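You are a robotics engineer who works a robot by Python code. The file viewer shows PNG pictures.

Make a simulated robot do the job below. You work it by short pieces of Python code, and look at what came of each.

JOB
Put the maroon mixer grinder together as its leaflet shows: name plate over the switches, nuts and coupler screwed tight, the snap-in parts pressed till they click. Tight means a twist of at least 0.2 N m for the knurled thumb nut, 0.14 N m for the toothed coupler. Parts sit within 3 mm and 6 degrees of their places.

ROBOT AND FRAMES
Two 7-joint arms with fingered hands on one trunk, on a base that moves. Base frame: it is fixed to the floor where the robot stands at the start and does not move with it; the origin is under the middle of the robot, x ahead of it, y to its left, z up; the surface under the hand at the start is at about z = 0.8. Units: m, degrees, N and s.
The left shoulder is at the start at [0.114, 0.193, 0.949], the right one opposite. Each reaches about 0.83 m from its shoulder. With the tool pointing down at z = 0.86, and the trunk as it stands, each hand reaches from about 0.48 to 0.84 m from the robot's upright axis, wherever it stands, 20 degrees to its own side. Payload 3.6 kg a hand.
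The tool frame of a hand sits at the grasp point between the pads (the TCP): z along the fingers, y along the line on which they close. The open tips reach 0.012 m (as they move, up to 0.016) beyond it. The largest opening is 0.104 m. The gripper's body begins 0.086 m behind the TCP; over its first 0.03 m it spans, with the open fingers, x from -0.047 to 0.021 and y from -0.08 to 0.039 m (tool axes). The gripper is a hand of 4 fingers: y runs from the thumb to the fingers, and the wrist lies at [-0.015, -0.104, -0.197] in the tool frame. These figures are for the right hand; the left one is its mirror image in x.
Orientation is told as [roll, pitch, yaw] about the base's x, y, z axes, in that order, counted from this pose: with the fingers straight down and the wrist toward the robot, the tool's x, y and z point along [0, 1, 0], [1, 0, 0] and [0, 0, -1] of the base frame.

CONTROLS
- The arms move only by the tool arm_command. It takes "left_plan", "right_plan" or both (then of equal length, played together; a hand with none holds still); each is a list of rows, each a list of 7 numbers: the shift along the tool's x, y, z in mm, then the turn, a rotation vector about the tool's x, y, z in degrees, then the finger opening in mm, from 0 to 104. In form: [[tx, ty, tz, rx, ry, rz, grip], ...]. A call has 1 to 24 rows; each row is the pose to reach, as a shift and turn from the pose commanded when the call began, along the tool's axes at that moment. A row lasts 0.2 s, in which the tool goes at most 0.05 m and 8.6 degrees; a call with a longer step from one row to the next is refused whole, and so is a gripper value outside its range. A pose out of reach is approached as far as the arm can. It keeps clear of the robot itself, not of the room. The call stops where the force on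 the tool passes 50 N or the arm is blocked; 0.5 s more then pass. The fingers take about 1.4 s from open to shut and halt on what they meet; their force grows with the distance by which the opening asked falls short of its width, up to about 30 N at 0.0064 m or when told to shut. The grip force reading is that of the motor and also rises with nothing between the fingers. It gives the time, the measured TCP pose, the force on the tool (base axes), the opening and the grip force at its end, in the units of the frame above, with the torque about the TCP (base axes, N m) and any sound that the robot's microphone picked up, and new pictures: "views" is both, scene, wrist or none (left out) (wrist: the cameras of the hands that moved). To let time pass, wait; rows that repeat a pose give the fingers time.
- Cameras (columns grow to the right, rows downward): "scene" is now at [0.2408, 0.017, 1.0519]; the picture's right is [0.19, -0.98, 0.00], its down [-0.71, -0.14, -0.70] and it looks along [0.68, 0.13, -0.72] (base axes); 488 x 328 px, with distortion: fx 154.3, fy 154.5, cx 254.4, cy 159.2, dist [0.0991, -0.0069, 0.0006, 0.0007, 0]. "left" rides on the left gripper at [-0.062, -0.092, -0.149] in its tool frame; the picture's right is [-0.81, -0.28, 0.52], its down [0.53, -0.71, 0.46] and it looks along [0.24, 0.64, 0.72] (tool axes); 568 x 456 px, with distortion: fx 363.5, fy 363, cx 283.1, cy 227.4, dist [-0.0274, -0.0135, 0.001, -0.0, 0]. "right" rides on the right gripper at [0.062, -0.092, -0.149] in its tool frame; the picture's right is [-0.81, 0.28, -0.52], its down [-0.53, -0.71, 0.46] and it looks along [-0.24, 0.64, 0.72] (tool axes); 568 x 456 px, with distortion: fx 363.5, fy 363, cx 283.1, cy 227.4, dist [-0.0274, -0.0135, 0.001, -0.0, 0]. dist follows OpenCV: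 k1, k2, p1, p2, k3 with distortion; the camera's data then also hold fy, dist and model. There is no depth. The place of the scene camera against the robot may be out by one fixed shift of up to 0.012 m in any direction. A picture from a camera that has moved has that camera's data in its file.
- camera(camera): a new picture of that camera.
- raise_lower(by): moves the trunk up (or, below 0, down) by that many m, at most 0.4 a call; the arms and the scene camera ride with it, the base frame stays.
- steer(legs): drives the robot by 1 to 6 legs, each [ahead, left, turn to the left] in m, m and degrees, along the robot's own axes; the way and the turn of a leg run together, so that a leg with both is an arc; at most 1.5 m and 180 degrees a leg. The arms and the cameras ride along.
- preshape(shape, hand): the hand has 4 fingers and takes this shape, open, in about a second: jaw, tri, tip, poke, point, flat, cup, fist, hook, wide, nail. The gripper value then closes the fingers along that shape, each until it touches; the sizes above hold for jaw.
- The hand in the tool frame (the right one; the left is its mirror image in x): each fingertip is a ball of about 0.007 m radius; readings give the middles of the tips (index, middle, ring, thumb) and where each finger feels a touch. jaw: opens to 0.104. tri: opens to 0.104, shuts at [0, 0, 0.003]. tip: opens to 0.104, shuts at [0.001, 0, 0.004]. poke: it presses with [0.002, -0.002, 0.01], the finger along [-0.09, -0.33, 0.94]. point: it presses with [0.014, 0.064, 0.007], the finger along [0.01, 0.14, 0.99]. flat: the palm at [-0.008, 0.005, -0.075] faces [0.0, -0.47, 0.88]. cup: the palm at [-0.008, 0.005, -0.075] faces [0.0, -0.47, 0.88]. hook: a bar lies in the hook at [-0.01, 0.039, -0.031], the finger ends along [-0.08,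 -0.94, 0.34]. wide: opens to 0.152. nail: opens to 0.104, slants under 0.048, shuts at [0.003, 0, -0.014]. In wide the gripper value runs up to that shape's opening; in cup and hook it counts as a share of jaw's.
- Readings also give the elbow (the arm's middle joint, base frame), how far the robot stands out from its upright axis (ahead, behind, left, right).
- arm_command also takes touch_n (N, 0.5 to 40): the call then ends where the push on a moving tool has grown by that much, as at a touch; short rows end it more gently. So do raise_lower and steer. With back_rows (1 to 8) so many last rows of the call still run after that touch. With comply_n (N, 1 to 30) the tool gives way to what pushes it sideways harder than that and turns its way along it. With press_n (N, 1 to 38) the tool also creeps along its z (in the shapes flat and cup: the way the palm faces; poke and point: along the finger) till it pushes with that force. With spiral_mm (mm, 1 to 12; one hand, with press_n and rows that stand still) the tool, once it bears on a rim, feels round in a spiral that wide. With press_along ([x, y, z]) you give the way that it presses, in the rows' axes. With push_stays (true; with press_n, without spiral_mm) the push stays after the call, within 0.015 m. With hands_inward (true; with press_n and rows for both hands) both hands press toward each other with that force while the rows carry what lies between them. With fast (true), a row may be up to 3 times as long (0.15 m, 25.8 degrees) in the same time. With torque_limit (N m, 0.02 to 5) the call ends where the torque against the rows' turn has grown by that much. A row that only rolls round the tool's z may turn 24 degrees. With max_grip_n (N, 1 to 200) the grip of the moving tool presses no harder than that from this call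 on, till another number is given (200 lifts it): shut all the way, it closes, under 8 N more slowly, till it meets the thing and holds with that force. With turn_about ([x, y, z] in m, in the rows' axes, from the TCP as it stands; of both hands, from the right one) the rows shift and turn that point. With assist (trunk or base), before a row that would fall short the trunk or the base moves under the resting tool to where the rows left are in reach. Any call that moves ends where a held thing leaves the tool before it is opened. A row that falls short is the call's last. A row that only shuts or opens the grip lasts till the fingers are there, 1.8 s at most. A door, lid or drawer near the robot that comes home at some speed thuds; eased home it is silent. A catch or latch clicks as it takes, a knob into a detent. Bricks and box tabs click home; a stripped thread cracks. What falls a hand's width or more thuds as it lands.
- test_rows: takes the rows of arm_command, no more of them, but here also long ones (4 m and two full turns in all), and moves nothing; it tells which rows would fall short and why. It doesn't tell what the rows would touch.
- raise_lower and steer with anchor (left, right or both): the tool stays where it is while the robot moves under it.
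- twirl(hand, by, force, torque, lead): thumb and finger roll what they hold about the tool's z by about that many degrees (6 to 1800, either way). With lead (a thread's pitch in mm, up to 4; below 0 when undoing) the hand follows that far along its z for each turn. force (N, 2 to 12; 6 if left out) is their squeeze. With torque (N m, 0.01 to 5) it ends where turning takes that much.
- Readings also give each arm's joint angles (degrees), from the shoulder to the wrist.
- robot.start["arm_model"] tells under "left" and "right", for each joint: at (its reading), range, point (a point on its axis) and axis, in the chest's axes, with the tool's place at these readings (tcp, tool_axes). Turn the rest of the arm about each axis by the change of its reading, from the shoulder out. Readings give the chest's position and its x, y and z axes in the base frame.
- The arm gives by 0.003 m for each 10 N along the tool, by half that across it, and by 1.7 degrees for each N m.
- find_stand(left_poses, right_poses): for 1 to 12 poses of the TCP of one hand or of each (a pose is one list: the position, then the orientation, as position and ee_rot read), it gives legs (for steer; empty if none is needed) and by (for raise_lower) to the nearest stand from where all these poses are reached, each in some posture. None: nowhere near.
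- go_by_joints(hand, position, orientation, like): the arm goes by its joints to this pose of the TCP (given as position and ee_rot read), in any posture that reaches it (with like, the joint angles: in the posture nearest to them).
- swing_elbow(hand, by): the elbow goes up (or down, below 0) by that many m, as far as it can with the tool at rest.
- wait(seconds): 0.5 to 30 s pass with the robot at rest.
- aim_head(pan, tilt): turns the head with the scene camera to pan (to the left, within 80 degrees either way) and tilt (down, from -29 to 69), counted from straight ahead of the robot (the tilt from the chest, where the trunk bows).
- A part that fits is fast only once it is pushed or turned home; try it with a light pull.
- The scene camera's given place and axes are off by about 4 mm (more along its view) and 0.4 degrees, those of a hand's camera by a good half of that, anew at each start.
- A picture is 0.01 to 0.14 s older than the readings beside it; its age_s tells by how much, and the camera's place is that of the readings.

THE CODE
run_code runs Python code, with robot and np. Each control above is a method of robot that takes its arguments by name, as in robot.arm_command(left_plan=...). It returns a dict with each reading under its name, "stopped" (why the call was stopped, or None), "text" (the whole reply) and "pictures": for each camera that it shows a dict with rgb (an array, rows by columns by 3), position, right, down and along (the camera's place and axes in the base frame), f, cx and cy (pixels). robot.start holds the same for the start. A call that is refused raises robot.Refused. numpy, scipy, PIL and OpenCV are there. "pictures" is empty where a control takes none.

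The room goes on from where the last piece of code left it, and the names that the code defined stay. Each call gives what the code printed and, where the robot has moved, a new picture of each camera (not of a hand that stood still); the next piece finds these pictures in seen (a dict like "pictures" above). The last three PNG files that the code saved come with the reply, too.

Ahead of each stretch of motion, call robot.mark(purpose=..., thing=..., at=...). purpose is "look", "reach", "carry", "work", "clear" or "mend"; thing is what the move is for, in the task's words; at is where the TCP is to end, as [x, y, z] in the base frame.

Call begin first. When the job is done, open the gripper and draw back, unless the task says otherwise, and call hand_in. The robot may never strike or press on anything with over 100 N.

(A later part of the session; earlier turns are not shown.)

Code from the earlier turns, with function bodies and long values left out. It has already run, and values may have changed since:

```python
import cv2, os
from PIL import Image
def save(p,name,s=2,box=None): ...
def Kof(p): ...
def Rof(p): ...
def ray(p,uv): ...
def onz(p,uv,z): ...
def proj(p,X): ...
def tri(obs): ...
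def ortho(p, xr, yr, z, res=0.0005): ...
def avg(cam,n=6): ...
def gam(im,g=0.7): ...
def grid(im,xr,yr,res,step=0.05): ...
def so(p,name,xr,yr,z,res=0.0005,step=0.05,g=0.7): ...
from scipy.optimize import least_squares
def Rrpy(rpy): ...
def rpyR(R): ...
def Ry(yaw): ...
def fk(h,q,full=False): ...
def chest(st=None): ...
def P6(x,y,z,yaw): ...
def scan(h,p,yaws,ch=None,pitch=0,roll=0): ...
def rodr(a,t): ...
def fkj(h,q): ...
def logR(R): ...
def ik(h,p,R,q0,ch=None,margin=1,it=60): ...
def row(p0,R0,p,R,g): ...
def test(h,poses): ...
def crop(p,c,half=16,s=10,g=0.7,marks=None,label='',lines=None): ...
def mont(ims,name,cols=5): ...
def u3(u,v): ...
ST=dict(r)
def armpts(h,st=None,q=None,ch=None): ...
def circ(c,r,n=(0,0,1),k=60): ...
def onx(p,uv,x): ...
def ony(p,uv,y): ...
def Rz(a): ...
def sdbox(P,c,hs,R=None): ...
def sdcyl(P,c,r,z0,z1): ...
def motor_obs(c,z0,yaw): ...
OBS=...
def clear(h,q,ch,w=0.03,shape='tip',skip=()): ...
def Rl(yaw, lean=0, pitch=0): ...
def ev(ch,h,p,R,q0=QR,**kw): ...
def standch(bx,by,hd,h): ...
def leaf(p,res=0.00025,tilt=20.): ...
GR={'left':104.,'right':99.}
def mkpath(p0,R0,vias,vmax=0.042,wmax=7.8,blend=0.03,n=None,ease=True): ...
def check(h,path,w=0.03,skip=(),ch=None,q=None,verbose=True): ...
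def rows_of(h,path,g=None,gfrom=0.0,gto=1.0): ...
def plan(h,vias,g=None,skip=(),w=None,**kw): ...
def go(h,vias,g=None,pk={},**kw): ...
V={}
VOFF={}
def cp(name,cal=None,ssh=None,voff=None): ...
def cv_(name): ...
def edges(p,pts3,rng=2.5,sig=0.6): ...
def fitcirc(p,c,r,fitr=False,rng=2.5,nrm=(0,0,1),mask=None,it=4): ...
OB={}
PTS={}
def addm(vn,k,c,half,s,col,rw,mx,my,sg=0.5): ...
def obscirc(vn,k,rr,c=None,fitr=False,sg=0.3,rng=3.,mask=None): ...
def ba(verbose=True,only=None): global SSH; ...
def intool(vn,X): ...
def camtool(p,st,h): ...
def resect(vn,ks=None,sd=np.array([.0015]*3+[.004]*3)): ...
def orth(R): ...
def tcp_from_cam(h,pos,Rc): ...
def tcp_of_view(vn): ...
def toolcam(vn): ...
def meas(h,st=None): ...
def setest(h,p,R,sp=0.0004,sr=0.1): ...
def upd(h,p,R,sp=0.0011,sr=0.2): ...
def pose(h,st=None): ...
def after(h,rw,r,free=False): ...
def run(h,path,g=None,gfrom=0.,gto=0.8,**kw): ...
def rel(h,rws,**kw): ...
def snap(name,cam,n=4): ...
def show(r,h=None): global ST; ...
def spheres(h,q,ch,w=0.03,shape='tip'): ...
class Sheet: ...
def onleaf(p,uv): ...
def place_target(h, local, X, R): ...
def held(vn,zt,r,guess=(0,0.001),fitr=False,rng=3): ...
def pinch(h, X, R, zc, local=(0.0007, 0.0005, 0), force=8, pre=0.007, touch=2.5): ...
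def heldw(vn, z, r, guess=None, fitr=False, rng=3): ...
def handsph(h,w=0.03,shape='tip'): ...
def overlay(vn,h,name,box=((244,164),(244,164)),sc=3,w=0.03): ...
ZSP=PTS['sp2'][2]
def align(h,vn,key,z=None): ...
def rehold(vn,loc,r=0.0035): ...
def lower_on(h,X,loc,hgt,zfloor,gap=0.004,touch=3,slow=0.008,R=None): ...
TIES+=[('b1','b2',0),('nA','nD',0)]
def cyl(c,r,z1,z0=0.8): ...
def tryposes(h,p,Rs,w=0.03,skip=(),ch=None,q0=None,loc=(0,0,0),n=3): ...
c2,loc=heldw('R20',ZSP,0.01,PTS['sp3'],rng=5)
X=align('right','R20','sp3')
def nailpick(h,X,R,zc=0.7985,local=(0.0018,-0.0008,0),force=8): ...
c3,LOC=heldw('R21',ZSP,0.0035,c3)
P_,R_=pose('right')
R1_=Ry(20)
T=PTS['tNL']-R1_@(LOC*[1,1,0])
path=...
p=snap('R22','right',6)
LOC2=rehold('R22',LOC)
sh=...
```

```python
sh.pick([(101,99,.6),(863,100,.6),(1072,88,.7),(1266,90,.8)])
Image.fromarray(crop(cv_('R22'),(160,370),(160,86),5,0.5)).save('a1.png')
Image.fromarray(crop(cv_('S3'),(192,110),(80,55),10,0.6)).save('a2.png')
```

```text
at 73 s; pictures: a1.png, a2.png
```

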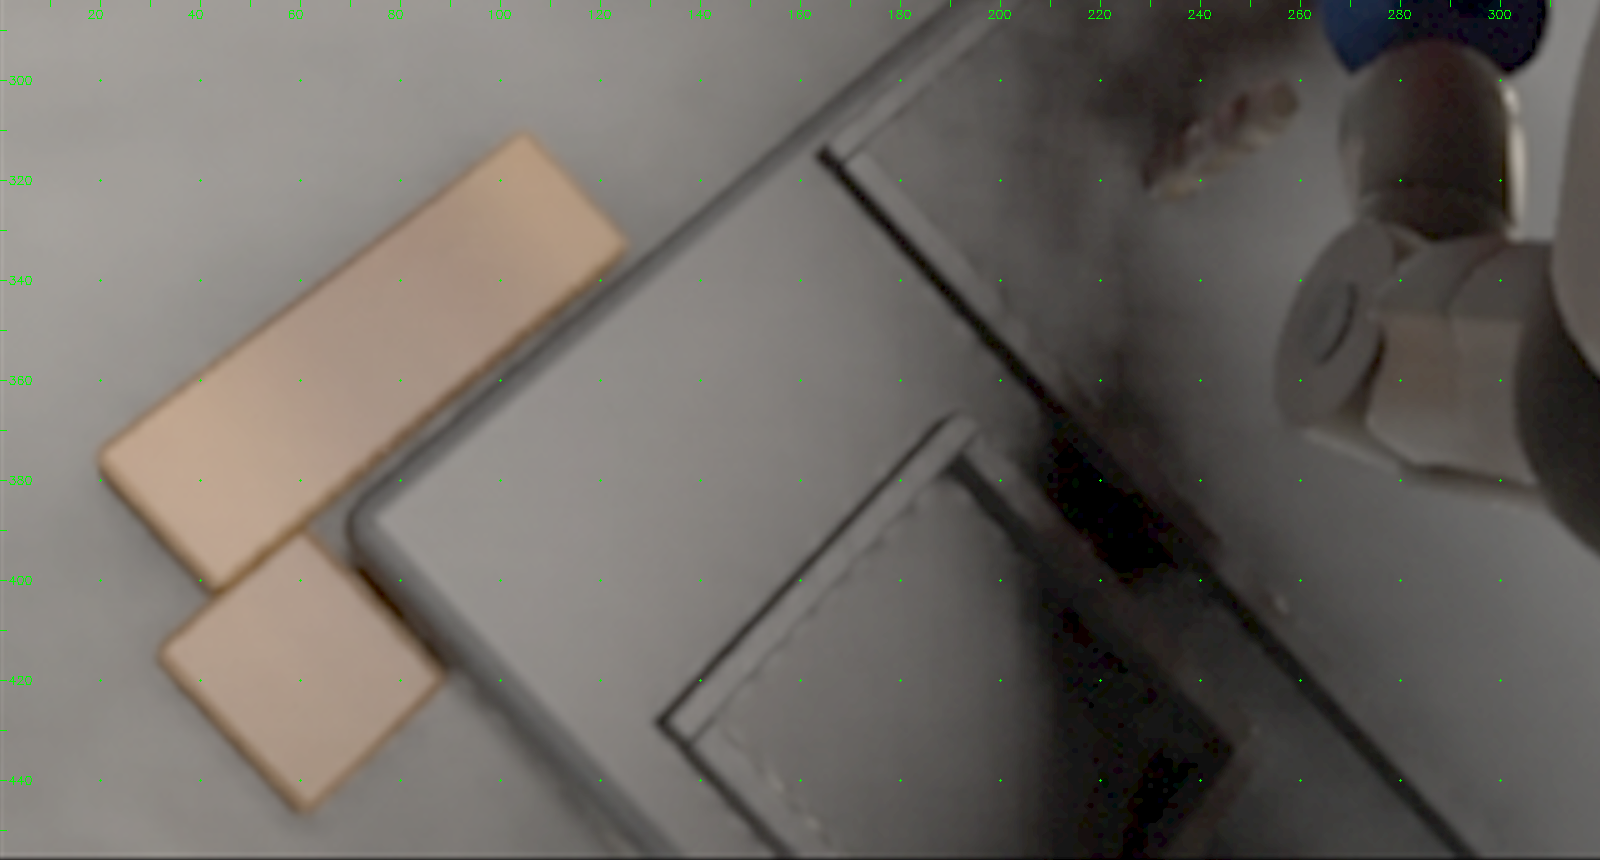

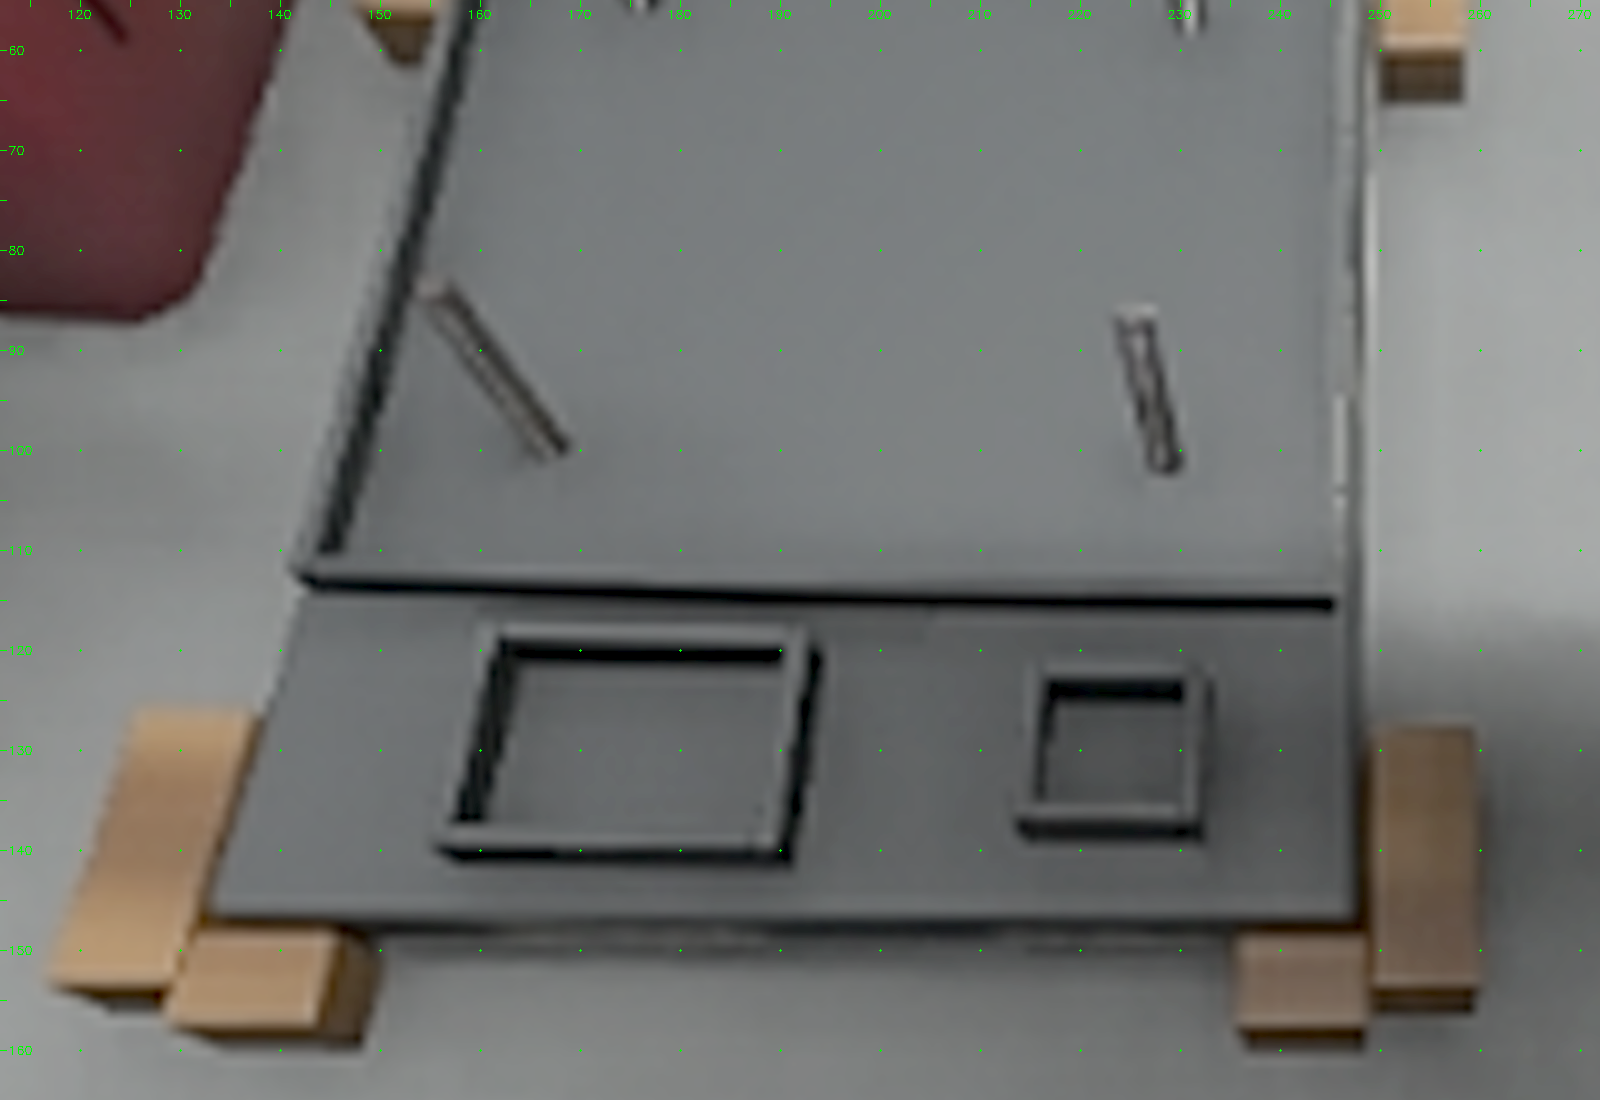

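```python
def addc(vn,k,u0,v0,sc,xy,sg=0.6,z=None):
    OB[(vn,k)]=(np.array([u0+xy[0]/sc,v0+xy[1]/sc]),sg)
    if k not in PTS: PTS[k]=onz(cv_(vn),OB[(vn,k)][0],z)
for k,a,b,z in (('kF',(524,128),(133,708),.811),('kG',(630,243),(262,712),.811),('kH',(96,460),(46,985),.811),('kI',(305,817),(325,1027),.811),('kJ',(156,656),(160,1025),.811),('rNL',(829,146),(292,567),.819),('p1FL',(957,450),(497,638),.819),('p1NL',(700,737),(455,822),.819)):
    addc('R22',k,0,284,5,a,z=z);addc('S3',k,112,55,10,b,z=z)
TIES+=[('kA',k,0) for k in('kF','kG','kH','kI','kJ')]+[('p1FL','p1NL',0)]
del OB[('R2','red')]
ba(only=['R22','S3'])
def track(va,vb,keys,half=9,rng=7,thr=0.85):
    A=cv_(va);B=cp(vb);n=[]
    ga=np.sqrt(A['rgb'].astype(np.float32));gb=np.sqrt(B['rgb'].astype(np.float32))
    for k in keys:
        if (va,k) not in OB: continue
        Xa=onz(A,OB[(va,k)][0],PTS[k][2]);ub=proj(B,Xa)
        if not(half+rng<ub[0]<B['rgb'].shape[1]-half-rng and half+rng<ub[1]<B['rgb'].shape[0]-half-rng): continue
        st=0.25;o=np.arange(-half,half+1e-6,st);U=np.stack(np.meshgrid(ub[0]+o,ub[1]+o),-1)
        ua=proj(A,onz(B,U.reshape(-1,2),PTS[k][2])).reshape(U.shape).astype(np.float32)
        T=cv2.remap(ga,ua[...,0],ua[...,1],cv2.INTER_CUBIC)
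        o2=np.arange(-half-rng,half+rng+1e-6,st);U2=np.stack(np.meshgrid(ub[0]+o2,ub[1]+o2),-1).astype(np.float32)
        I=cv2.remap(gb,U2[...,0],U2[...,1],cv2.INTER_CUBIC)
        m=cv2.matchTemplate(I,T,cv2.TM_CCOEFF_NORMED);_,mx,_,l=cv2.minMaxLoc(m);d=np.array(l)*st-rng
        if mx>thr and np.abs(d).max()<rng-0.3: OB[(vb,k)]=(ub+d,max(OB[(va,k)][1],0.4));n.append((k,d.round(1).tolist(),round(mx,2)))
    print('tracked',n)
    # relative pose, with the points as the first view sees them
    ks=[x[0] for x in n];Xs={k:onz(A,OB[(va,k)][0],PTS[k][2]) for k in ks}
    def f(x):
        q=cp(vb,voff=x);return np.r_[np.concatenate([(proj(q,Xs[k])-OB[(vb,k)][0])/0.3 for k in ks]),x/np.array([.0015]*3+[.003]*3)]
    s=least_squares(f,np.zeros(6),x_scale=0.001,loss='soft_l1');VOFF[vb]=s.x;print('off',(s.x[:3]*1000).round(2),np.degrees(s.x[3:]).round(2),'res px',(np.abs(s.fun[:-6]).max()*0.3).round(2))
    h=V[vb]['cam'];setest(h,*tcp_of_view(vb),0.0002,0.05)
X=align('right','R22','tNL')
LOC=(LOC+LOC2)/2
R_=pose('right')[1];T=X+[0,0,0.004+0.0097]-R_@LOC
r=go('right',[(T,R_)],pk=dict(vmax=0.015))
p=snap('R23','right');track('R22','R23',['kA','kB','kF','kG','kH','kI','kJ','rNL','p1FL','p1NL'])
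P_,R_=pose('right');print('stud in tool',(R_.T@(X-P_)*1000).round(2),'hole',(LOC*1000).round(2))
```

```text
left [ 1.02 -0.68 -2.55] [-0.08  0.1   0.  ] sd [1.4 1.3 1.3] [0.16 0.18 0.15]
right [-0.61  1.85  2.15] [-0.12  0.   -0.02] sd [0.8 0.9 0.8] [0.11 0.12 0.12]
scene [0.84 0.23 0.16] [-0.23  0.49 -0.2 ] sd [3.4 3.  3.2] [0.21 0.21 0.17]
ssh [ 0.7381 -0.8913  0.4859]
R22 rms 0.29 [ 0.3  0.2 -0.1] [-0.1   0.07 -0.  ] []
R3 rms 0.24 [ 0.1  0.6 -0.8] [-0.04  0.03  0.03] [('mNL', array([1., 0.]))]
R6 rms 0.37 [-0.3 -0.2 -0.1] [ 0.04 -0.1   0.12] [('bFL', array([ 1. , -0.4])), ('kE', array([-0.9,  0.5]))]
S3 rms 0.40 [-0.   0.1 -0. ] [ 0.   -0.06 -0.04] [('p1NL', array([-0.2,  1.4]))]
b1 [ 0.594  -0.1671  0.8309]~1.0; b2 [ 0.5961 -0.2818  0.8309]~1.0; bFL [0.4945 0.1368 0.8135]~1.1; bFR [0.4955 0.0393 0.8135]~1.1; bNL [0.3972 0.1369 0.8135]~1.8; bNR [0.398  0.0398 0.8135]~1.9; coup [ 0.7348 -0.2173  0.8218]~2.0; fan [ 0.7627 -0.1465  0.82  ]~4.2; kA [0.4925 0.187  0.8107]~1.1; kB [0.5376 0.1872 0.8107]~1.1; kC [0.5433 0.1521 0.8107]~1.1; kD [0.4929 0.0045 0.8107]~0.9; kE [ 0.4928 -0.0119  0.8108]~0.9; kF [0.3486 0.1878 0.8108]~1.1; kG [0.3488 0.1716 0.8107]~1.0; kH [0.3039 0.187  0.8107]~1.1; kI [0.2979 0.1517 0.8107]~1.1; kJ [0.2978 0.1706 0.8108]~1.1; knob [ 0.629  -0.2713  0.8208]~3.5; lfBL [0.6441 0.1037 0.8142]~1.1; lfC [0.665  0.0774 0.8509]~1.1; lfR [0.6476 0.0629 0.8217]~1.1; lfS [0.8319 0.002  0.8017]~2.4; lfTL [0.6783 0.1035 0.873 ]~1.3; mFL [ 0.8569 -0.0519  0.8017]~1.8; mNL [ 0.5655 -0.0573  0.8017]~0.9; nA [ 0.6309 -0.0934  0.8188]~1.0; nB [ 0.5898 -0.2259  0.8188]~1.0; nC [ 0.743  -0.2848  0.8188]~1.3; nD [ 0.8084 -0.2562  0.8188]~1.6; p1FL [0.3555 0.1338 0.8213]~1.2; p1NL [0.3222 0.1331 0.8213]~1.2; plFL [ 0.528  -0.0903  0.8039]~0.9; rNL [0.3675 0.1656 0.8195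]~1.4; red [ 0.8013 -0.2958  0.8287]~5.6; sp1 [ 0.5844 -0.0751  0.8151]~0.9; sp2 [ 0.6334 -0.1376  0.8151]~0.9; sp3 [ 0.6672 -0.2644  0.8151]~1.0; sp4 [ 0.8353 -0.1275  0.8151]~1.4; sw1 [ 0.6589 -0.0854  0.8249]~2.0; swS [ 0.6814 -0.0956  0.8363]~1.8; tFL [0.4952 0.1369 0.8434]~1.0; tFR [0.4957 0.0394 0.8434]~1.0; tNL [0.3968 0.137  0.8434]~0.9; tNR [0.3977 0.0391 0.8434]~1.0; wa [ 0.6364 -0.1805  0.8108]~3.9
view tcp [0.3983 0.1341 0.8652] est [0.3983 0.1342 0.8654] target [0.3968 0.1366 0.8434] [0.3968 0.137  0.8434] in tool [ 2.83 -0.6  21.81]
t 74.2 right [0.3979, 0.1333, 0.8385] [0.1, -0.1, 19.9] F [-0.8, 0.2, 0.4] T [-0.01, 0.0, 0.02] w 0.0134 gf 7.9 q [120, 5, -90, 120, -131, 95, -87] el [ 0.4  -0.19  1.03]
  >> right_touch: [[0.002, 0.0093, -0.0121], -, -, [0.0016, -0.0097, -0.0139]]
   est [0.3982 0.1336 0.8403] [-0.05  0.02 19.9 ]
tracked [('kA', [0.5, -0.5], 0.98), ('kB', [0.8, -0.5], 0.99), ('kF', [-0.8, 0.5], 0.99), ('kG', [-0.8, 0.5], 0.99), ('kH', [-2.0, 1.0], 0.99), ('kJ', [-2.0, 1.5], 0.99), ('rNL', [-0.5, 0.8], 0.98), ('p1FL', [-0.2, 1.0], 0.96), ('p1NL', [-1.0, 1.8], 0.98)]
off [ 1.1   0.05 -0.92] [-0.01  0.1   0.05] res px 0.28
stud in tool [ 3.72 -1.17 -4.26] hole [  3.48  -0.31 -16.67]
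at 74 s; pictures: scene, right
```

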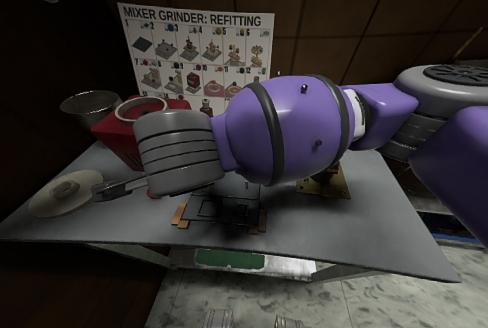

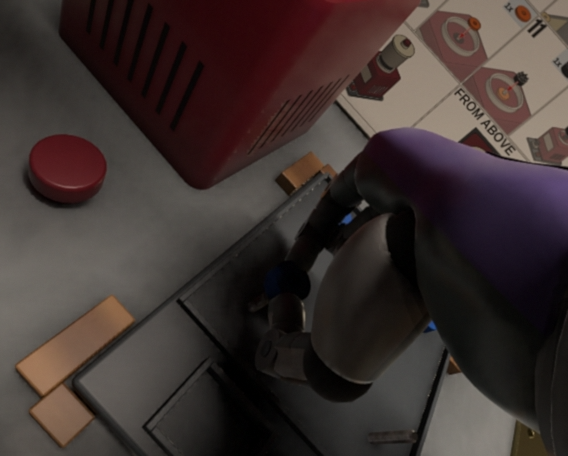

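```python
def slide_on(h,X,loc,hgt,zend,touch=3,slow=0.006):
    P_,R_=pose(h);d=R_.T@(np.array(X)-(P_+R_@loc))*1000
    up=R_.T@np.array([0,0,1.]);dz=d@up;lat=d-dz*up
    gap=-dz-hgt*1000;D=((P_+R_@loc)[2]-hgt-zend)*1000;print('lat',lat.round(2),'gap',round(gap,1),'D',round(D,1))
    zs=list(np.arange(0.3,gap+slow*1000,1.7));zs+=list(np.arange(zs[-1]+5,D-2,5));zs+=[D]
    r=rel(h,[np.r_[lat-up*z,0,0,0,GR[h]] for z in zs],touch_n=touch)
    P_,R_=pose(h);print('part bottom at',(P_+R_@loc)[2]-hgt);return r
r=slide_on('right',X,LOC,0.0097,0.8235)
```

```text
lat [ 0.23 -0.89  0.  ] gap 2.7 D 22.6
t 76.2 right [0.3978, 0.1327, 0.8162] [0.2, 0.0, 19.9] F [2.0, -1.2, 1.9] T [0.01, -0.01, -0.02] w 0.0128 gf 8.1 q [118, 5, -93, 120, -134, 93, -86] el [ 0.4  -0.19  1.02]
  >> right_touch: [[0.0025, 0.0082, -0.0113], -, -, [0.0024, -0.0099, -0.0139]]
   est [0.3982 0.1335 0.8165] [ 0.    0.12 19.95]
part bottom at 0.8234826284501254
at 76 s; pictures: scene, right
```

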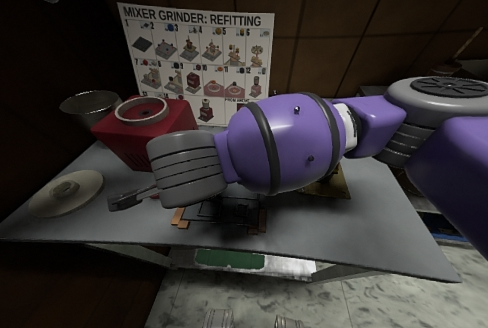

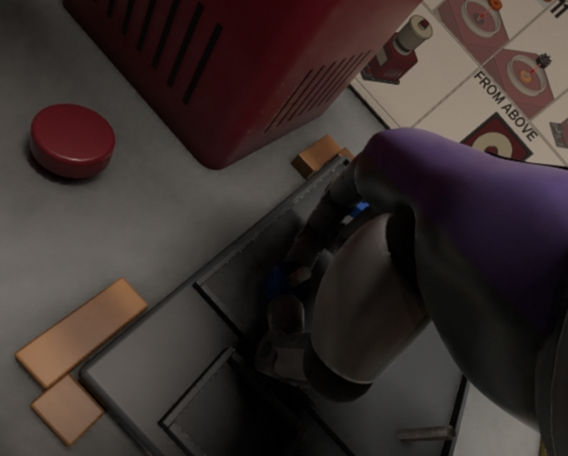

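```python
def wallview(vn,x,res=0.0005):
    ys=np.arange(0.05,-0.40,-res);zs=np.arange(1.05,0.79,-res);Z,Y=np.meshgrid(zs,ys,indexing='ij')
    p=cv_(vn);u=proj(p,np.stack([np.full_like(Z,x),Y,Z],-1)).astype(np.float32)
    im=gam(cv2.remap(p['rgb'],u[...,0],u[...,1],cv2.INTER_CUBIC),0.45).copy()
    for y in np.arange(0,-0.4,-0.05): cv2.putText(im,'|%.2f'%y,(int((0.05-y)/res)-2,14),0,0.45,(0,255,0),1)
    for z in np.arange(0.8,1.05,0.05): cv2.putText(im,'-%.2f'%z,(0,int((1.05-z)/res)+4),0,0.45,(0,255,0),1)
    cv2.putText(im,vn,(60,40),0,0.7,(255,255,0),1);return im
mont([wallview(v,0.87) for v in('R1','R3','R6','R9','S5','R20')],'a1.png',2)
```

```text
at 76 s; pictures: a1.png
```

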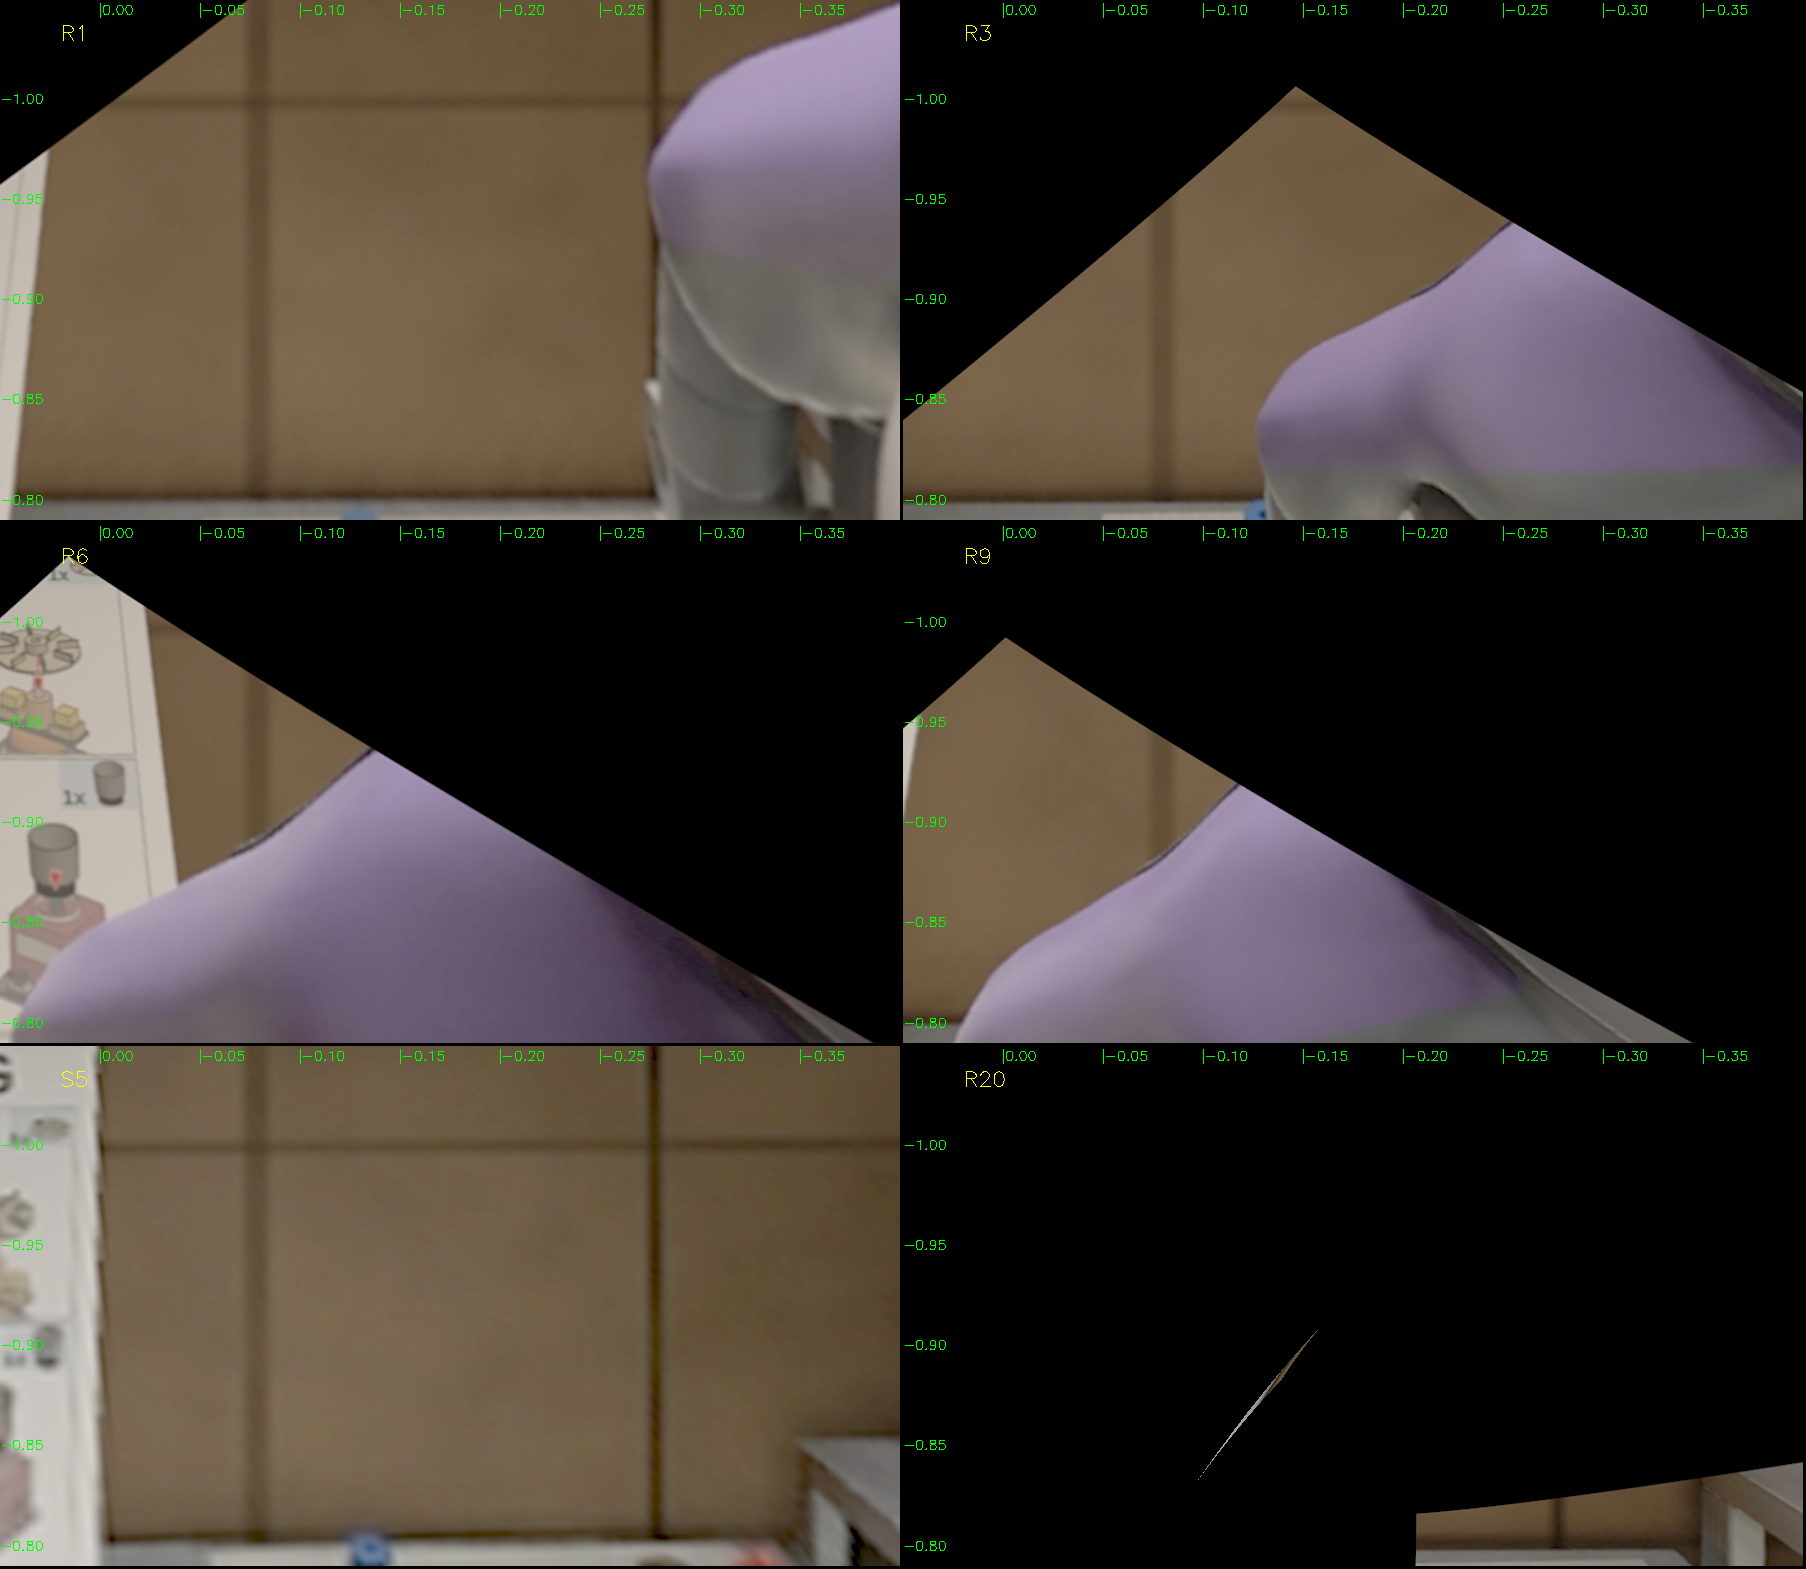

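```python
OBS['wall']=lambda P:0.872-P[...,0]
OBS['table']=lambda P:sdbox(P,(0.57,0.1,0.7),(0.3,0.43,0.1045))
def clear(h,q,ch,w=0.03,shape='tip',skip=()):
    A,rr=spheres(h,q,ch,w,shape);o=[]
    for k,f in OBS.items():
        if k in skip: continue
        d=f(A)-rr
        if k=='table': d[[0,4,5]]=1
        o.append((round(float(d.min()),3),k,int(d.argmin())))
    return sorted(o)
q0=[116,36,-81,78,-135,95,-87]
for st_ in [(0,0,0,0.1),(0,0,0,0.0),(0,0,0,-0.05),(0.07,0,0,0.1),(0.1,0,0,0.1)]:
    print(st_);tryposes('right',(0.8353,-0.1275,0.8115),[(-70,10),(-60,10),(-60,20),(-45,15),(-45,25),(-30,25)],loc=(0.002,-0.001,-0.014),ch=standch(*st_),q0=q0)
```

```text
(0, 0, 0, 0.1)
(-70, 10) err 64 5 [(-0.011, 'fan', 4), (0.007, 'coup', 13), (0.009, 'motor', 17)] [ 118.   -2.  -86.   21. -138.   76.  -77.]
(-60, 10) err 55 4 [(-0.015, 'fan', 4), (0.015, 'coup', 13), (0.017, 'table', 12)] [ 118.   -9.  -85.    4. -135.   64.  -93.]
(-60, 20) err 33 2 [(-0.008, 'fan', 4), (0.009, 'table', 13), (0.013, 'motor', 18)] [ 117.   -8.  -83.    4. -136.   56.  -87.]
(-45, 15) err 32 2 [(-0.01, 'fan', 4), (0.009, 'motor', 18), (0.01, 'table', 13)] [ 118.   -6.  -84.    6. -127.   52. -106.]
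(-45, 25) err 13 1 [(-0.0, 'motor', 17), (0.002, 'fan', 15), (0.004, 'table', 13)] [ 117.    1.  -87.   17. -125.   47.  -97.]
(-30, 25) err 14 0 [(-0.009, 'fan', 5), (0.001, 'table', 13), (0.008, 'motor', 18)] [ 117.    6.  -88.   19. -109.   40. -120.]
(0, 0, 0, 0.0)
(-70, 10) err 44 4 [(-0.018, 'motor', 17), (-0.015, 'fan', 4), (0.01, 'leaflet', 26)] [ 132.   -4.  -80.   18. -139.   84.  -85.]
(-60, 10) err 32 3 [(-0.022, 'motor', 17), (-0.008, 'fan', 4), (0.016, 'leaflet', 26)] [ 132.   -3.  -79.   18. -137.   78.  -94.]
(-60, 20) err 8 1 [(-0.028, 'motor', 17), (0.003, 'fan', 13), (0.011, 'table', 13)] [ 131.   -2.  -77.   20. -138.   72.  -88.]
(-45, 15) err 7 1 [(-0.025, 'motor', 17), (0.006, 'fan', 5), (0.008, 'wall', 1)] [ 132.   -0.  -77.   18. -131.   67. -107.]
(-45, 25) err 0 0 [(0.005, 'wall', 1), (0.006, 'motor', 17), (0.007, 'fan', 15)] [ 127.   10.  -72.   38. -136.   66.  -96.]
(-30, 25) err 0 0 [(-0.003, 'wall', 1), (-0.001, 'fan', 5), (0.009, 'table', 13)] [ 126.   14.  -69.   39. -127.   59. -115.]
(0, 0, 0, -0.05)
(-70, 10) err 36 4 [(-0.008, 'fan', 4), (-0.005, 'motor', 16), (0.001, 'leaflet', 26)] [ 140.   -9.  -79.    8. -137.   84.  -91.]
(-60, 10) err 26 2 [(-0.003, 'fan', 4), (0.003, 'motor', 17), (0.008, 'leaflet', 26)] [ 141.  -11.  -77.    2. -136.   77. -102.]
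(-60, 20) err 1 0 [(-0.019, 'motor', 16), (0.008, 'fan', 13), (0.013, 'table', 13)] [ 139.   -6.  -73.   11. -138.   73.  -94.]
(-45, 15) err 0 0 [(-0.023, 'motor', 16), (0.002, 'wall', 1), (0.012, 'fan', 5)] [ 140.   -4.  -72.   11. -133.   70. -113.]
(-45, 25) err 0 0 [(0.003, 'motor', 18), (0.005, 'wall', 1), (0.007, 'fan', 15)] [ 133.   13.  -70.   44. -136.   73.  -96.]
(-30, 25) err 0 0 [(-0.003, 'wall', 1), (-0.001, 'fan', 5), (0.009, 'table', 13)] [ 132.   16.  -67.   44. -127.   66. -114.]
(0.07, 0, 0, 0.1)
(-70, 10) err 9 1 [(-0.01, 'leaflet', 26), (0.008, 'fan', 13), (0.014, 'motor', 16)] [ 118.   -5.  -81.   17. -140.   80.  -79.]
(-60, 10) err 0 0 [(0.003, 'leaflet', 26), (0.009, 'wall', 1), (0.01, 'motor', 16)] [ 117.    0.  -80.   27. -140.   77.  -85.]
(-60, 20) err 0 0 [(0.008, 'fan', 13), (0.013, 'table', 13), (0.013, 'wall', 1)] [ 113.   12.  -79.   49. -144.   77.  -71.]
(-45, 15) err 0 0 [(0.002, 'wall', 1), (0.012, 'fan', 5), (0.017, 'table', 13)] [ 114.   15.  -79.   51. -140.   72.  -88.]
(-45, 25) err 0 0 [(0.005, 'wall', 1), (0.007, 'fan', 15), (0.009, 'table', 13)] [ 111.   21.  -77.   62. -143.   66.  -79.]
(-30, 25) err 0 0 [(-0.003, 'wall', 1), (-0.001, 'fan', 5), (0.009, 'table', 13)] [ 110.   25.  -76.   62. -135.   56.  -97.]
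(0.1, 0, 0, 0.1)
(-70, 10) err 0 0 [(-0.01, 'leaflet', 26), (0.01, 'fan', 13), (0.014, 'wall', 11)] [ 116.    4.  -80.   40. -141.   90.  -71.]
(-60, 10) err 0 0 [(0.008, 'leaflet', 26), (0.009, 'wall', 1), (0.015, 'fan', 13)] [ 115.   11.  -81.   50. -141.   87.  -76.]
(-60, 20) err 0 0 [(0.008, 'fan', 13), (0.013, 'table', 13), (0.013, 'wall', 1)] [ 112.   18.  -80.   64. -145.   84.  -66.]
(-45, 15) err 0 0 [(0.002, 'wall', 1), (0.012, 'fan', 5), (0.017, 'table', 13)] [ 113.   21.  -80.   65. -141.   77.  -82.]
(-45, 25) err 0 0 [(0.005, 'wall', 1), (0.007, 'fan', 15), (0.009, 'table', 13)] [ 109.   26.  -78.   73. -145.   71.  -74.]
(-30, 25) err 0 0 [(-0.003, 'wall', 1), (-0.001, 'fan', 5), (0.009, 'table', 13)] [ 108.   30.  -76.   74. -138.   60.  -91.]
at 76 s; pictures: none, as the robot has not moved
```

```python
def tst(h,p,R,dx=0.,up=0.08):
    p=np.array(p)-[dx,0,0];P_,R_=pose(h)
    vias=[(P_+[0,0,0.1],R_),(p+[0,0,up],R),(p,R)]
    path=mkpath(P_,R_,vias,vmax=0.1,wmax=20,ease=False,blend=0)
    t=robot.test_rows(**{h+'_plan':[row(P_,R_,a,b,30) for a,b in path]})['text'].split('\n')[0]
    return '%d rows: %s'%(len(path),t[:330])
for dx in(0,0.06,0.09):
    print('dx',dx)
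    for h,k,yw,z in(('right','tNR',0,0.816),('right','tNR',-45,0.835),('right','tNR',-25,0.835),('right','tFR',45,0.835),('left','tNL',45,0.835),('left','tNL',25,0.835),('left','tFL',-45,0.835)):
        print('  ',h,k,yw,tst(h,np.r_[PTS[k][:2],z],Ry(yw),dx))
```

```text
dx 0
   right tNR 0 3 rows: every row is in reach
   right tNR -45 6 rows: every row is in reach
   right tNR -25 5 rows: every row is in reach
   right tFR 45 4 rows: every row is in reach
   left tNL 45 6 rows: left hand would fall short: row 5, 6 (row 5: the arm would meet the other arm; short by 0.008 m and 1.0 degrees; the last pose is in reach with the trunk moved by 0.15 m; with assist the robot looks for a place from which the rows are in reach)
   left tNL 25 6 rows: left hand would fall short: row 5, 6 (row 5: joint 4 at its end (1 is at the shoulder); short by 0.022 m and 2.0 degrees; the last pose is in reach with the trunk moved by 0.15 m; with assist the robot looks for a place from which the rows are in reach)
   left tFL -45 6 rows: every row is in reach
dx 0.06
   right tNR 0 3 rows: every row is in reach
   right tNR -45 6 rows: every row is in reach
   right tNR -25 5 rows: every row is in reach
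   right tFR 45 4 rows: every row is in reach
   left tNL 45 6 rows: left hand would fall short: row 4, 5, 6 (row 4: the arm would meet the other arm; short by 0.012 m and 2.0 degrees; the last pose is in reach with the trunk moved by 0.1 m; with assist the robot looks for a place from which the rows are in reach)
   left tNL 25 6 rows: left hand would fall short: row 5, 6 (row 5: joint 4 at its end (1 is at the shoulder); short by 0.091 m and 6.0 degrees; the last pose is in reach with the trunk moved by 0.15 m; with assist the robot looks for a place from which the rows are in reach)
   left tFL -45 6 rows: every row is in reach
dx 0.09
   right tNR 0 4 rows: right hand would fall short: row 3, 4 (row 3: the arm would meet the robot's body; short by 0.033 m and 5.0 degrees; another posture of the arm reaches the last pose; with assist the robot looks for a place from which the rows are in reach)
   right tNR -45 6 rows: every row is in reach
   right tNR -25 5 rows: right hand would fall short: row 4, 5 (row 4: the arm would meet the robot's body; short by 0.004 m and 1.0 degrees; another posture of the arm reaches the last pose; with assist the robot looks for a place from which the rows are in reach)
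   right tFR 45 4 rows: every row is in reach
   left tNL 45 6 rows: left hand would fall short: row 4, 5, 6 (row 4: the arm would meet the other arm; short by 0.013 m and 2.0 degrees; the last pose is in reach with the trunk moved by 0.15 m; with assist the robot looks for a place from which the rows are in reach)
   left tNL 25 6 rows: left hand would fall short: row 4, 5, 6 (row 4: joint 4 at its end (1 is at the shoulder); short by 0.022 m and 1.0 degrees; the last pose is in reach with the trunk moved by 0.2 m; with assist the robot looks for a place from which the rows are in reach)
   left tFL -45 6 rows: every row is in reach
at 76 s; pictures: scene
```

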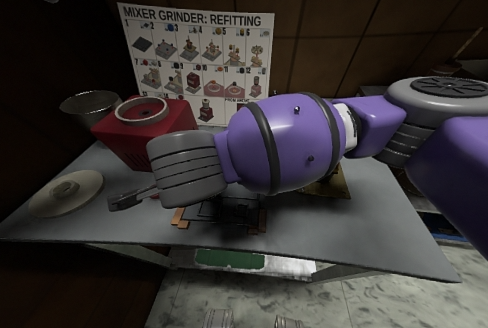

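```python
robot.mark(purpose='clear',thing='blue spacer',at=[0.398,0.133,0.88])
r=rel('right',[[0,0,-0.5,0,0,0,26]])
robot.mark(purpose='reach',thing='blue spacer',at=[0.835,-0.128,0.80])
P_,R_=pose('right')
path=plan('right',[(P_+[0,0,0.065],R_),((0.52,0.02,0.92),Ry(-10)),((0.64,-0.10,0.91),Rl(-45,12))],g=31)
r=run('right',path,g=31,gfrom=0.3)
def body(r):
    show(r)
    for h in('left','right'): setest(h,*meas(h),0.0011,0.2)
    print(r['robot x, y, heading'],r['chest position'],r['stands out'],r['trunk travel left (down, up)'])
r=robot.steer(legs=[[0.08,-0.03,0]]);body(r)
p=snap('R24','right');s=snap('S10','scene')
```

```text
t 77.7 right [0.3977, 0.1329, 0.8163] [0.1, 0.0, 19.9] F [-0.3, -0.2, 0.4] T [-0.01, -0.02, 0.0] w 0.0259 gf 0.0 q [118, 5, -93, 120, -134, 93, -86] el [ 0.4  -0.19  1.02]
   est [0.3982 0.1335 0.817 ] [ 0.01  0.1  19.94]
check right 12 rows; unreach [] clear [(0.049, 'housing', 'row0', 's2'), (0.054, 'motor', 'row0', 's16'), (0.062, 'table', 'row0', 's12')] q [ 124.   27.  -80.   92. -130.  100.  -73.]
every row is in reach
t 80.5 right [0.6386, -0.1018, 0.9108] [12.2, -0.1, -44.8] F [1.0, 0.0, 0.1] T [0.02, 0.0, 0.01] w 0.0313 gf 0.0 q [127, 28, -84, 93, -127, 98, -71] el [ 0.38 -0.31  1.07]
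   est [ 0.6391 -0.1012  0.9105] [ 12.15  -0.08 -44.85]
t 82.1 left [0.5637, 0.1983, 1.1241] [-0.1, -0.2, 0.1] F [-0.1, 0.1, -0.2] T [0.01, -0.01, 0.01] w 0.1037 gf 0.1 q [136, 51, -47, 108, 80, -115, 49] el [0.38 0.39 1.11]
t 82.1 right [0.7187, -0.1274, 0.911] [12.1, -0.3, -44.6] F [-0.2, -0.6, 0.3] T [-0.05, -0.02, 0.0] w 0.0313 gf 0.0 q [127, 28, -84, 93, -127, 98, -71] el [ 0.46 -0.34  1.06]
[0.0805, -0.0301, 0.1] [0.1531, -0.0294, 1.0629] [0.685, 0.288, 0.5, 0.38] [-0.281, 0.256]
at 82 s; pictures: scene, right, left
```

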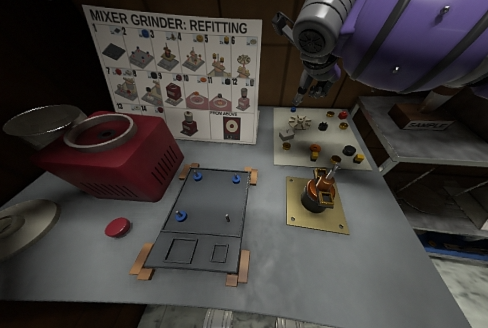

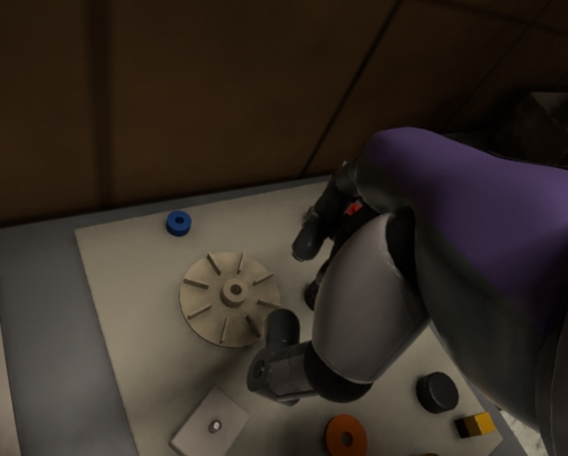

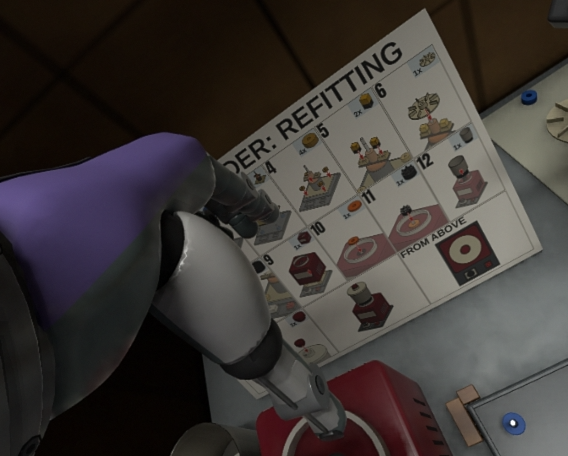

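```python
sh=Sheet([('R24',k,PTS[k]) for k in('sp4','fan','swS','wa','knob','b2','mFL')]+[('R24','sw3',(0.7035,-0.104,0.825)),('R24','sw2',(0.6865,-0.072,0.825))],half=24,sc=7,cols=5,g=0.5)
p=cp('R24')
for k,rr in(('sp4',0.01),('wa',0.016),('knob',0.014)): print(k,fitcirc(p,PTS[k],rr,True,rng=5),PTS[k])
```

```text
sp4 (array([ 0.8345, -0.126 ,  0.8151]), np.float64(0.009835762883812191), 0.08472219902415416) [ 0.8353 -0.1275  0.8151]
wa (array([ 0.6355, -0.1785,  0.8108]), np.float64(0.015746834257893413), 0.17295075742564783) [ 0.6364 -0.1805  0.8108]
knob (array([ 0.6273, -0.2702,  0.8208]), np.float64(0.01409175810647204), 0.18162329546428552) [ 0.629  -0.2713  0.8208]
at 82 s; pictures: a1.png
```

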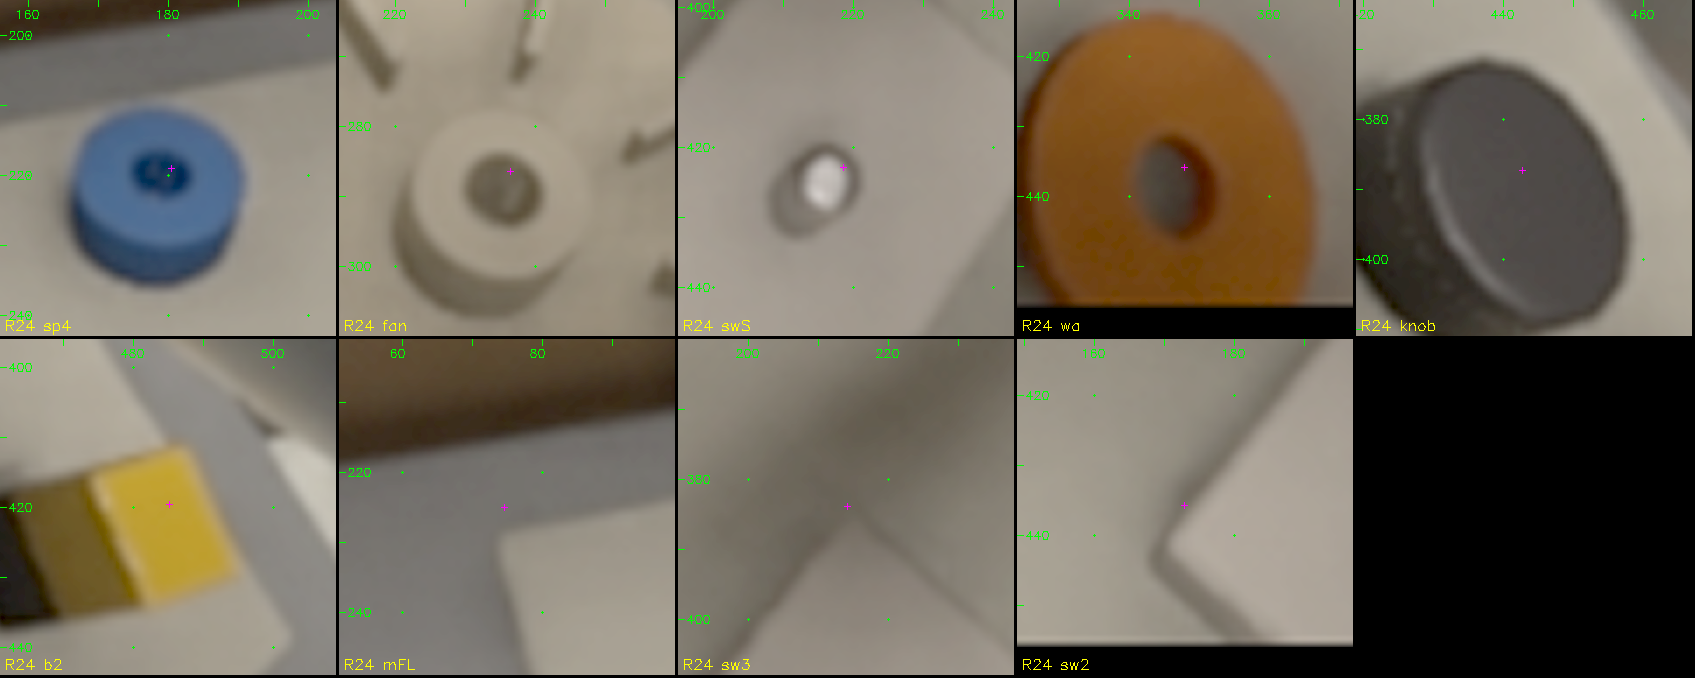

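```python
sh.pick([(503,189),(826,181),(1178,187),(165,527,.6),(497,536,.6)])
for k,rr in(('sp4',0.01),('knob',0.014)): OB[('R24',k)]=(proj(p,fitcirc(p,PTS[k],rr,True,rng=5)[0]),0.3)
ba(verbose=False);X=align('right','R24','sp4');print({k:PTS[k] for k in('fan','wa','knob','swS')})
tryposes('right',(X[0],X[1],0.8115),[(-60,14),(-55,17),(-55,14),(-50,18)],loc=(0.002,-0.001,-0.014),n=5)
```

```text
view tcp [ 0.7196 -0.1289  0.9112] est [ 0.7189 -0.1281  0.9109] target [ 0.8362 -0.127   0.8151] [ 0.836  -0.1269  0.8151] in tool [ 61.03  80.89 112.16]
{'fan': array([ 0.7624, -0.1459,  0.8203]), 'wa': array([ 0.6365, -0.18  ,  0.8109]), 'knob': array([ 0.6287, -0.2706,  0.8217]), 'swS': array([ 0.6822, -0.0951,  0.8355])}
(-60, 14) err 0 0 [(0.01, 'wall', 1), (0.012, 'fan', 13), (0.016, 'leaflet', 26), (0.017, 'table', 13), (0.035, 'motor', 16)] [ 118.    3.  -88.   38. -135.   78.  -74.]
(-55, 17) err 0 0 [(0.008, 'wall', 1), (0.012, 'fan', 15), (0.015, 'table', 13), (0.035, 'leaflet', 26), (0.053, 'motor', 17)] [ 117.    9.  -88.   48. -136.   76.  -73.]
(-55, 14) err 0 0 [(0.007, 'wall', 1), (0.014, 'fan', 15), (0.017, 'table', 13), (0.027, 'leaflet', 26), (0.047, 'motor', 16)] [ 118.    6.  -88.   43. -135.   77.  -77.]
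(-50, 18) err 0 0 [(0.005, 'wall', 1), (0.011, 'fan', 15), (0.014, 'table', 13), (0.048, 'leaflet', 11), (0.056, 'nD', 13)] [ 117.   12.  -87.   53. -136.   73.  -75.]
at 82 s; pictures: none, as the robot has not moved
```

```python
RS=Rl(-57,17);LT=np.array([0.002,-0.001,-0.014])
TG=np.array([X[0],X[1],0.8115])-RS@LT;print(TG)
path=plan('right',[(TG+[-0.03,0,0.06],RS),(TG+[-0.004,0,0.026],RS)],vmax=0.03)
r=run('right',path,touch_n=None) if False else run('right',path)
p=snap('R25','right',6);s=snap('S11','scene')
c2,loc=heldw('R25',ZSP,0.01,X,rng=5)
Pp,Rt=pose('right');tips=Pp+np.array(ST['right_fingertips'])@Rt.T;print(tips)
mont([crop(p,(290,270),(90,90),4,0.5,marks=proj(p,tips),lines=[proj(p,circ(c2,0.01))]),crop(s,proj(s,Pp),(36,36),10,0.6,marks=proj(s,tips))],'a1.png')
```

```text
[ 0.8384 -0.1266  0.7975]
check right 7 rows; unreach [] clear [(0.013, 'wall', 'row6', 's1'), (0.026, 'leaflet', 'row3', 's11'), (0.027, 'fan', 'row6', 's4')] q [ 119.   10.  -87.   51. -135.   80.  -72.]
every row is in reach
t 84.0 right [0.834, -0.1271, 0.8231] [16.7, 0.0, -56.9] F [-0.2, -0.7, -0.4] T [0.03, -0.03, 0.0] w 0.0313 gf 0.1 q [120, 10, -88, 51, -135, 80, -72] el [ 0.48 -0.25  1.02]
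   est [ 0.8343 -0.1267  0.8234] [ 16.91  -0.   -56.97]
world [ 0.8363 -0.127   0.8151] in tool [-1.36  1.16  8.23] r 10.00 e 0.19
[[ 0.8457 -0.1472  0.8378]
 [ 0.8144 -0.1347  0.8658]
 [ 0.7969 -0.1427  0.8697]
 [ 0.82   -0.1088  0.8391]]
at 84 s; pictures: scene, right, a1.png
```

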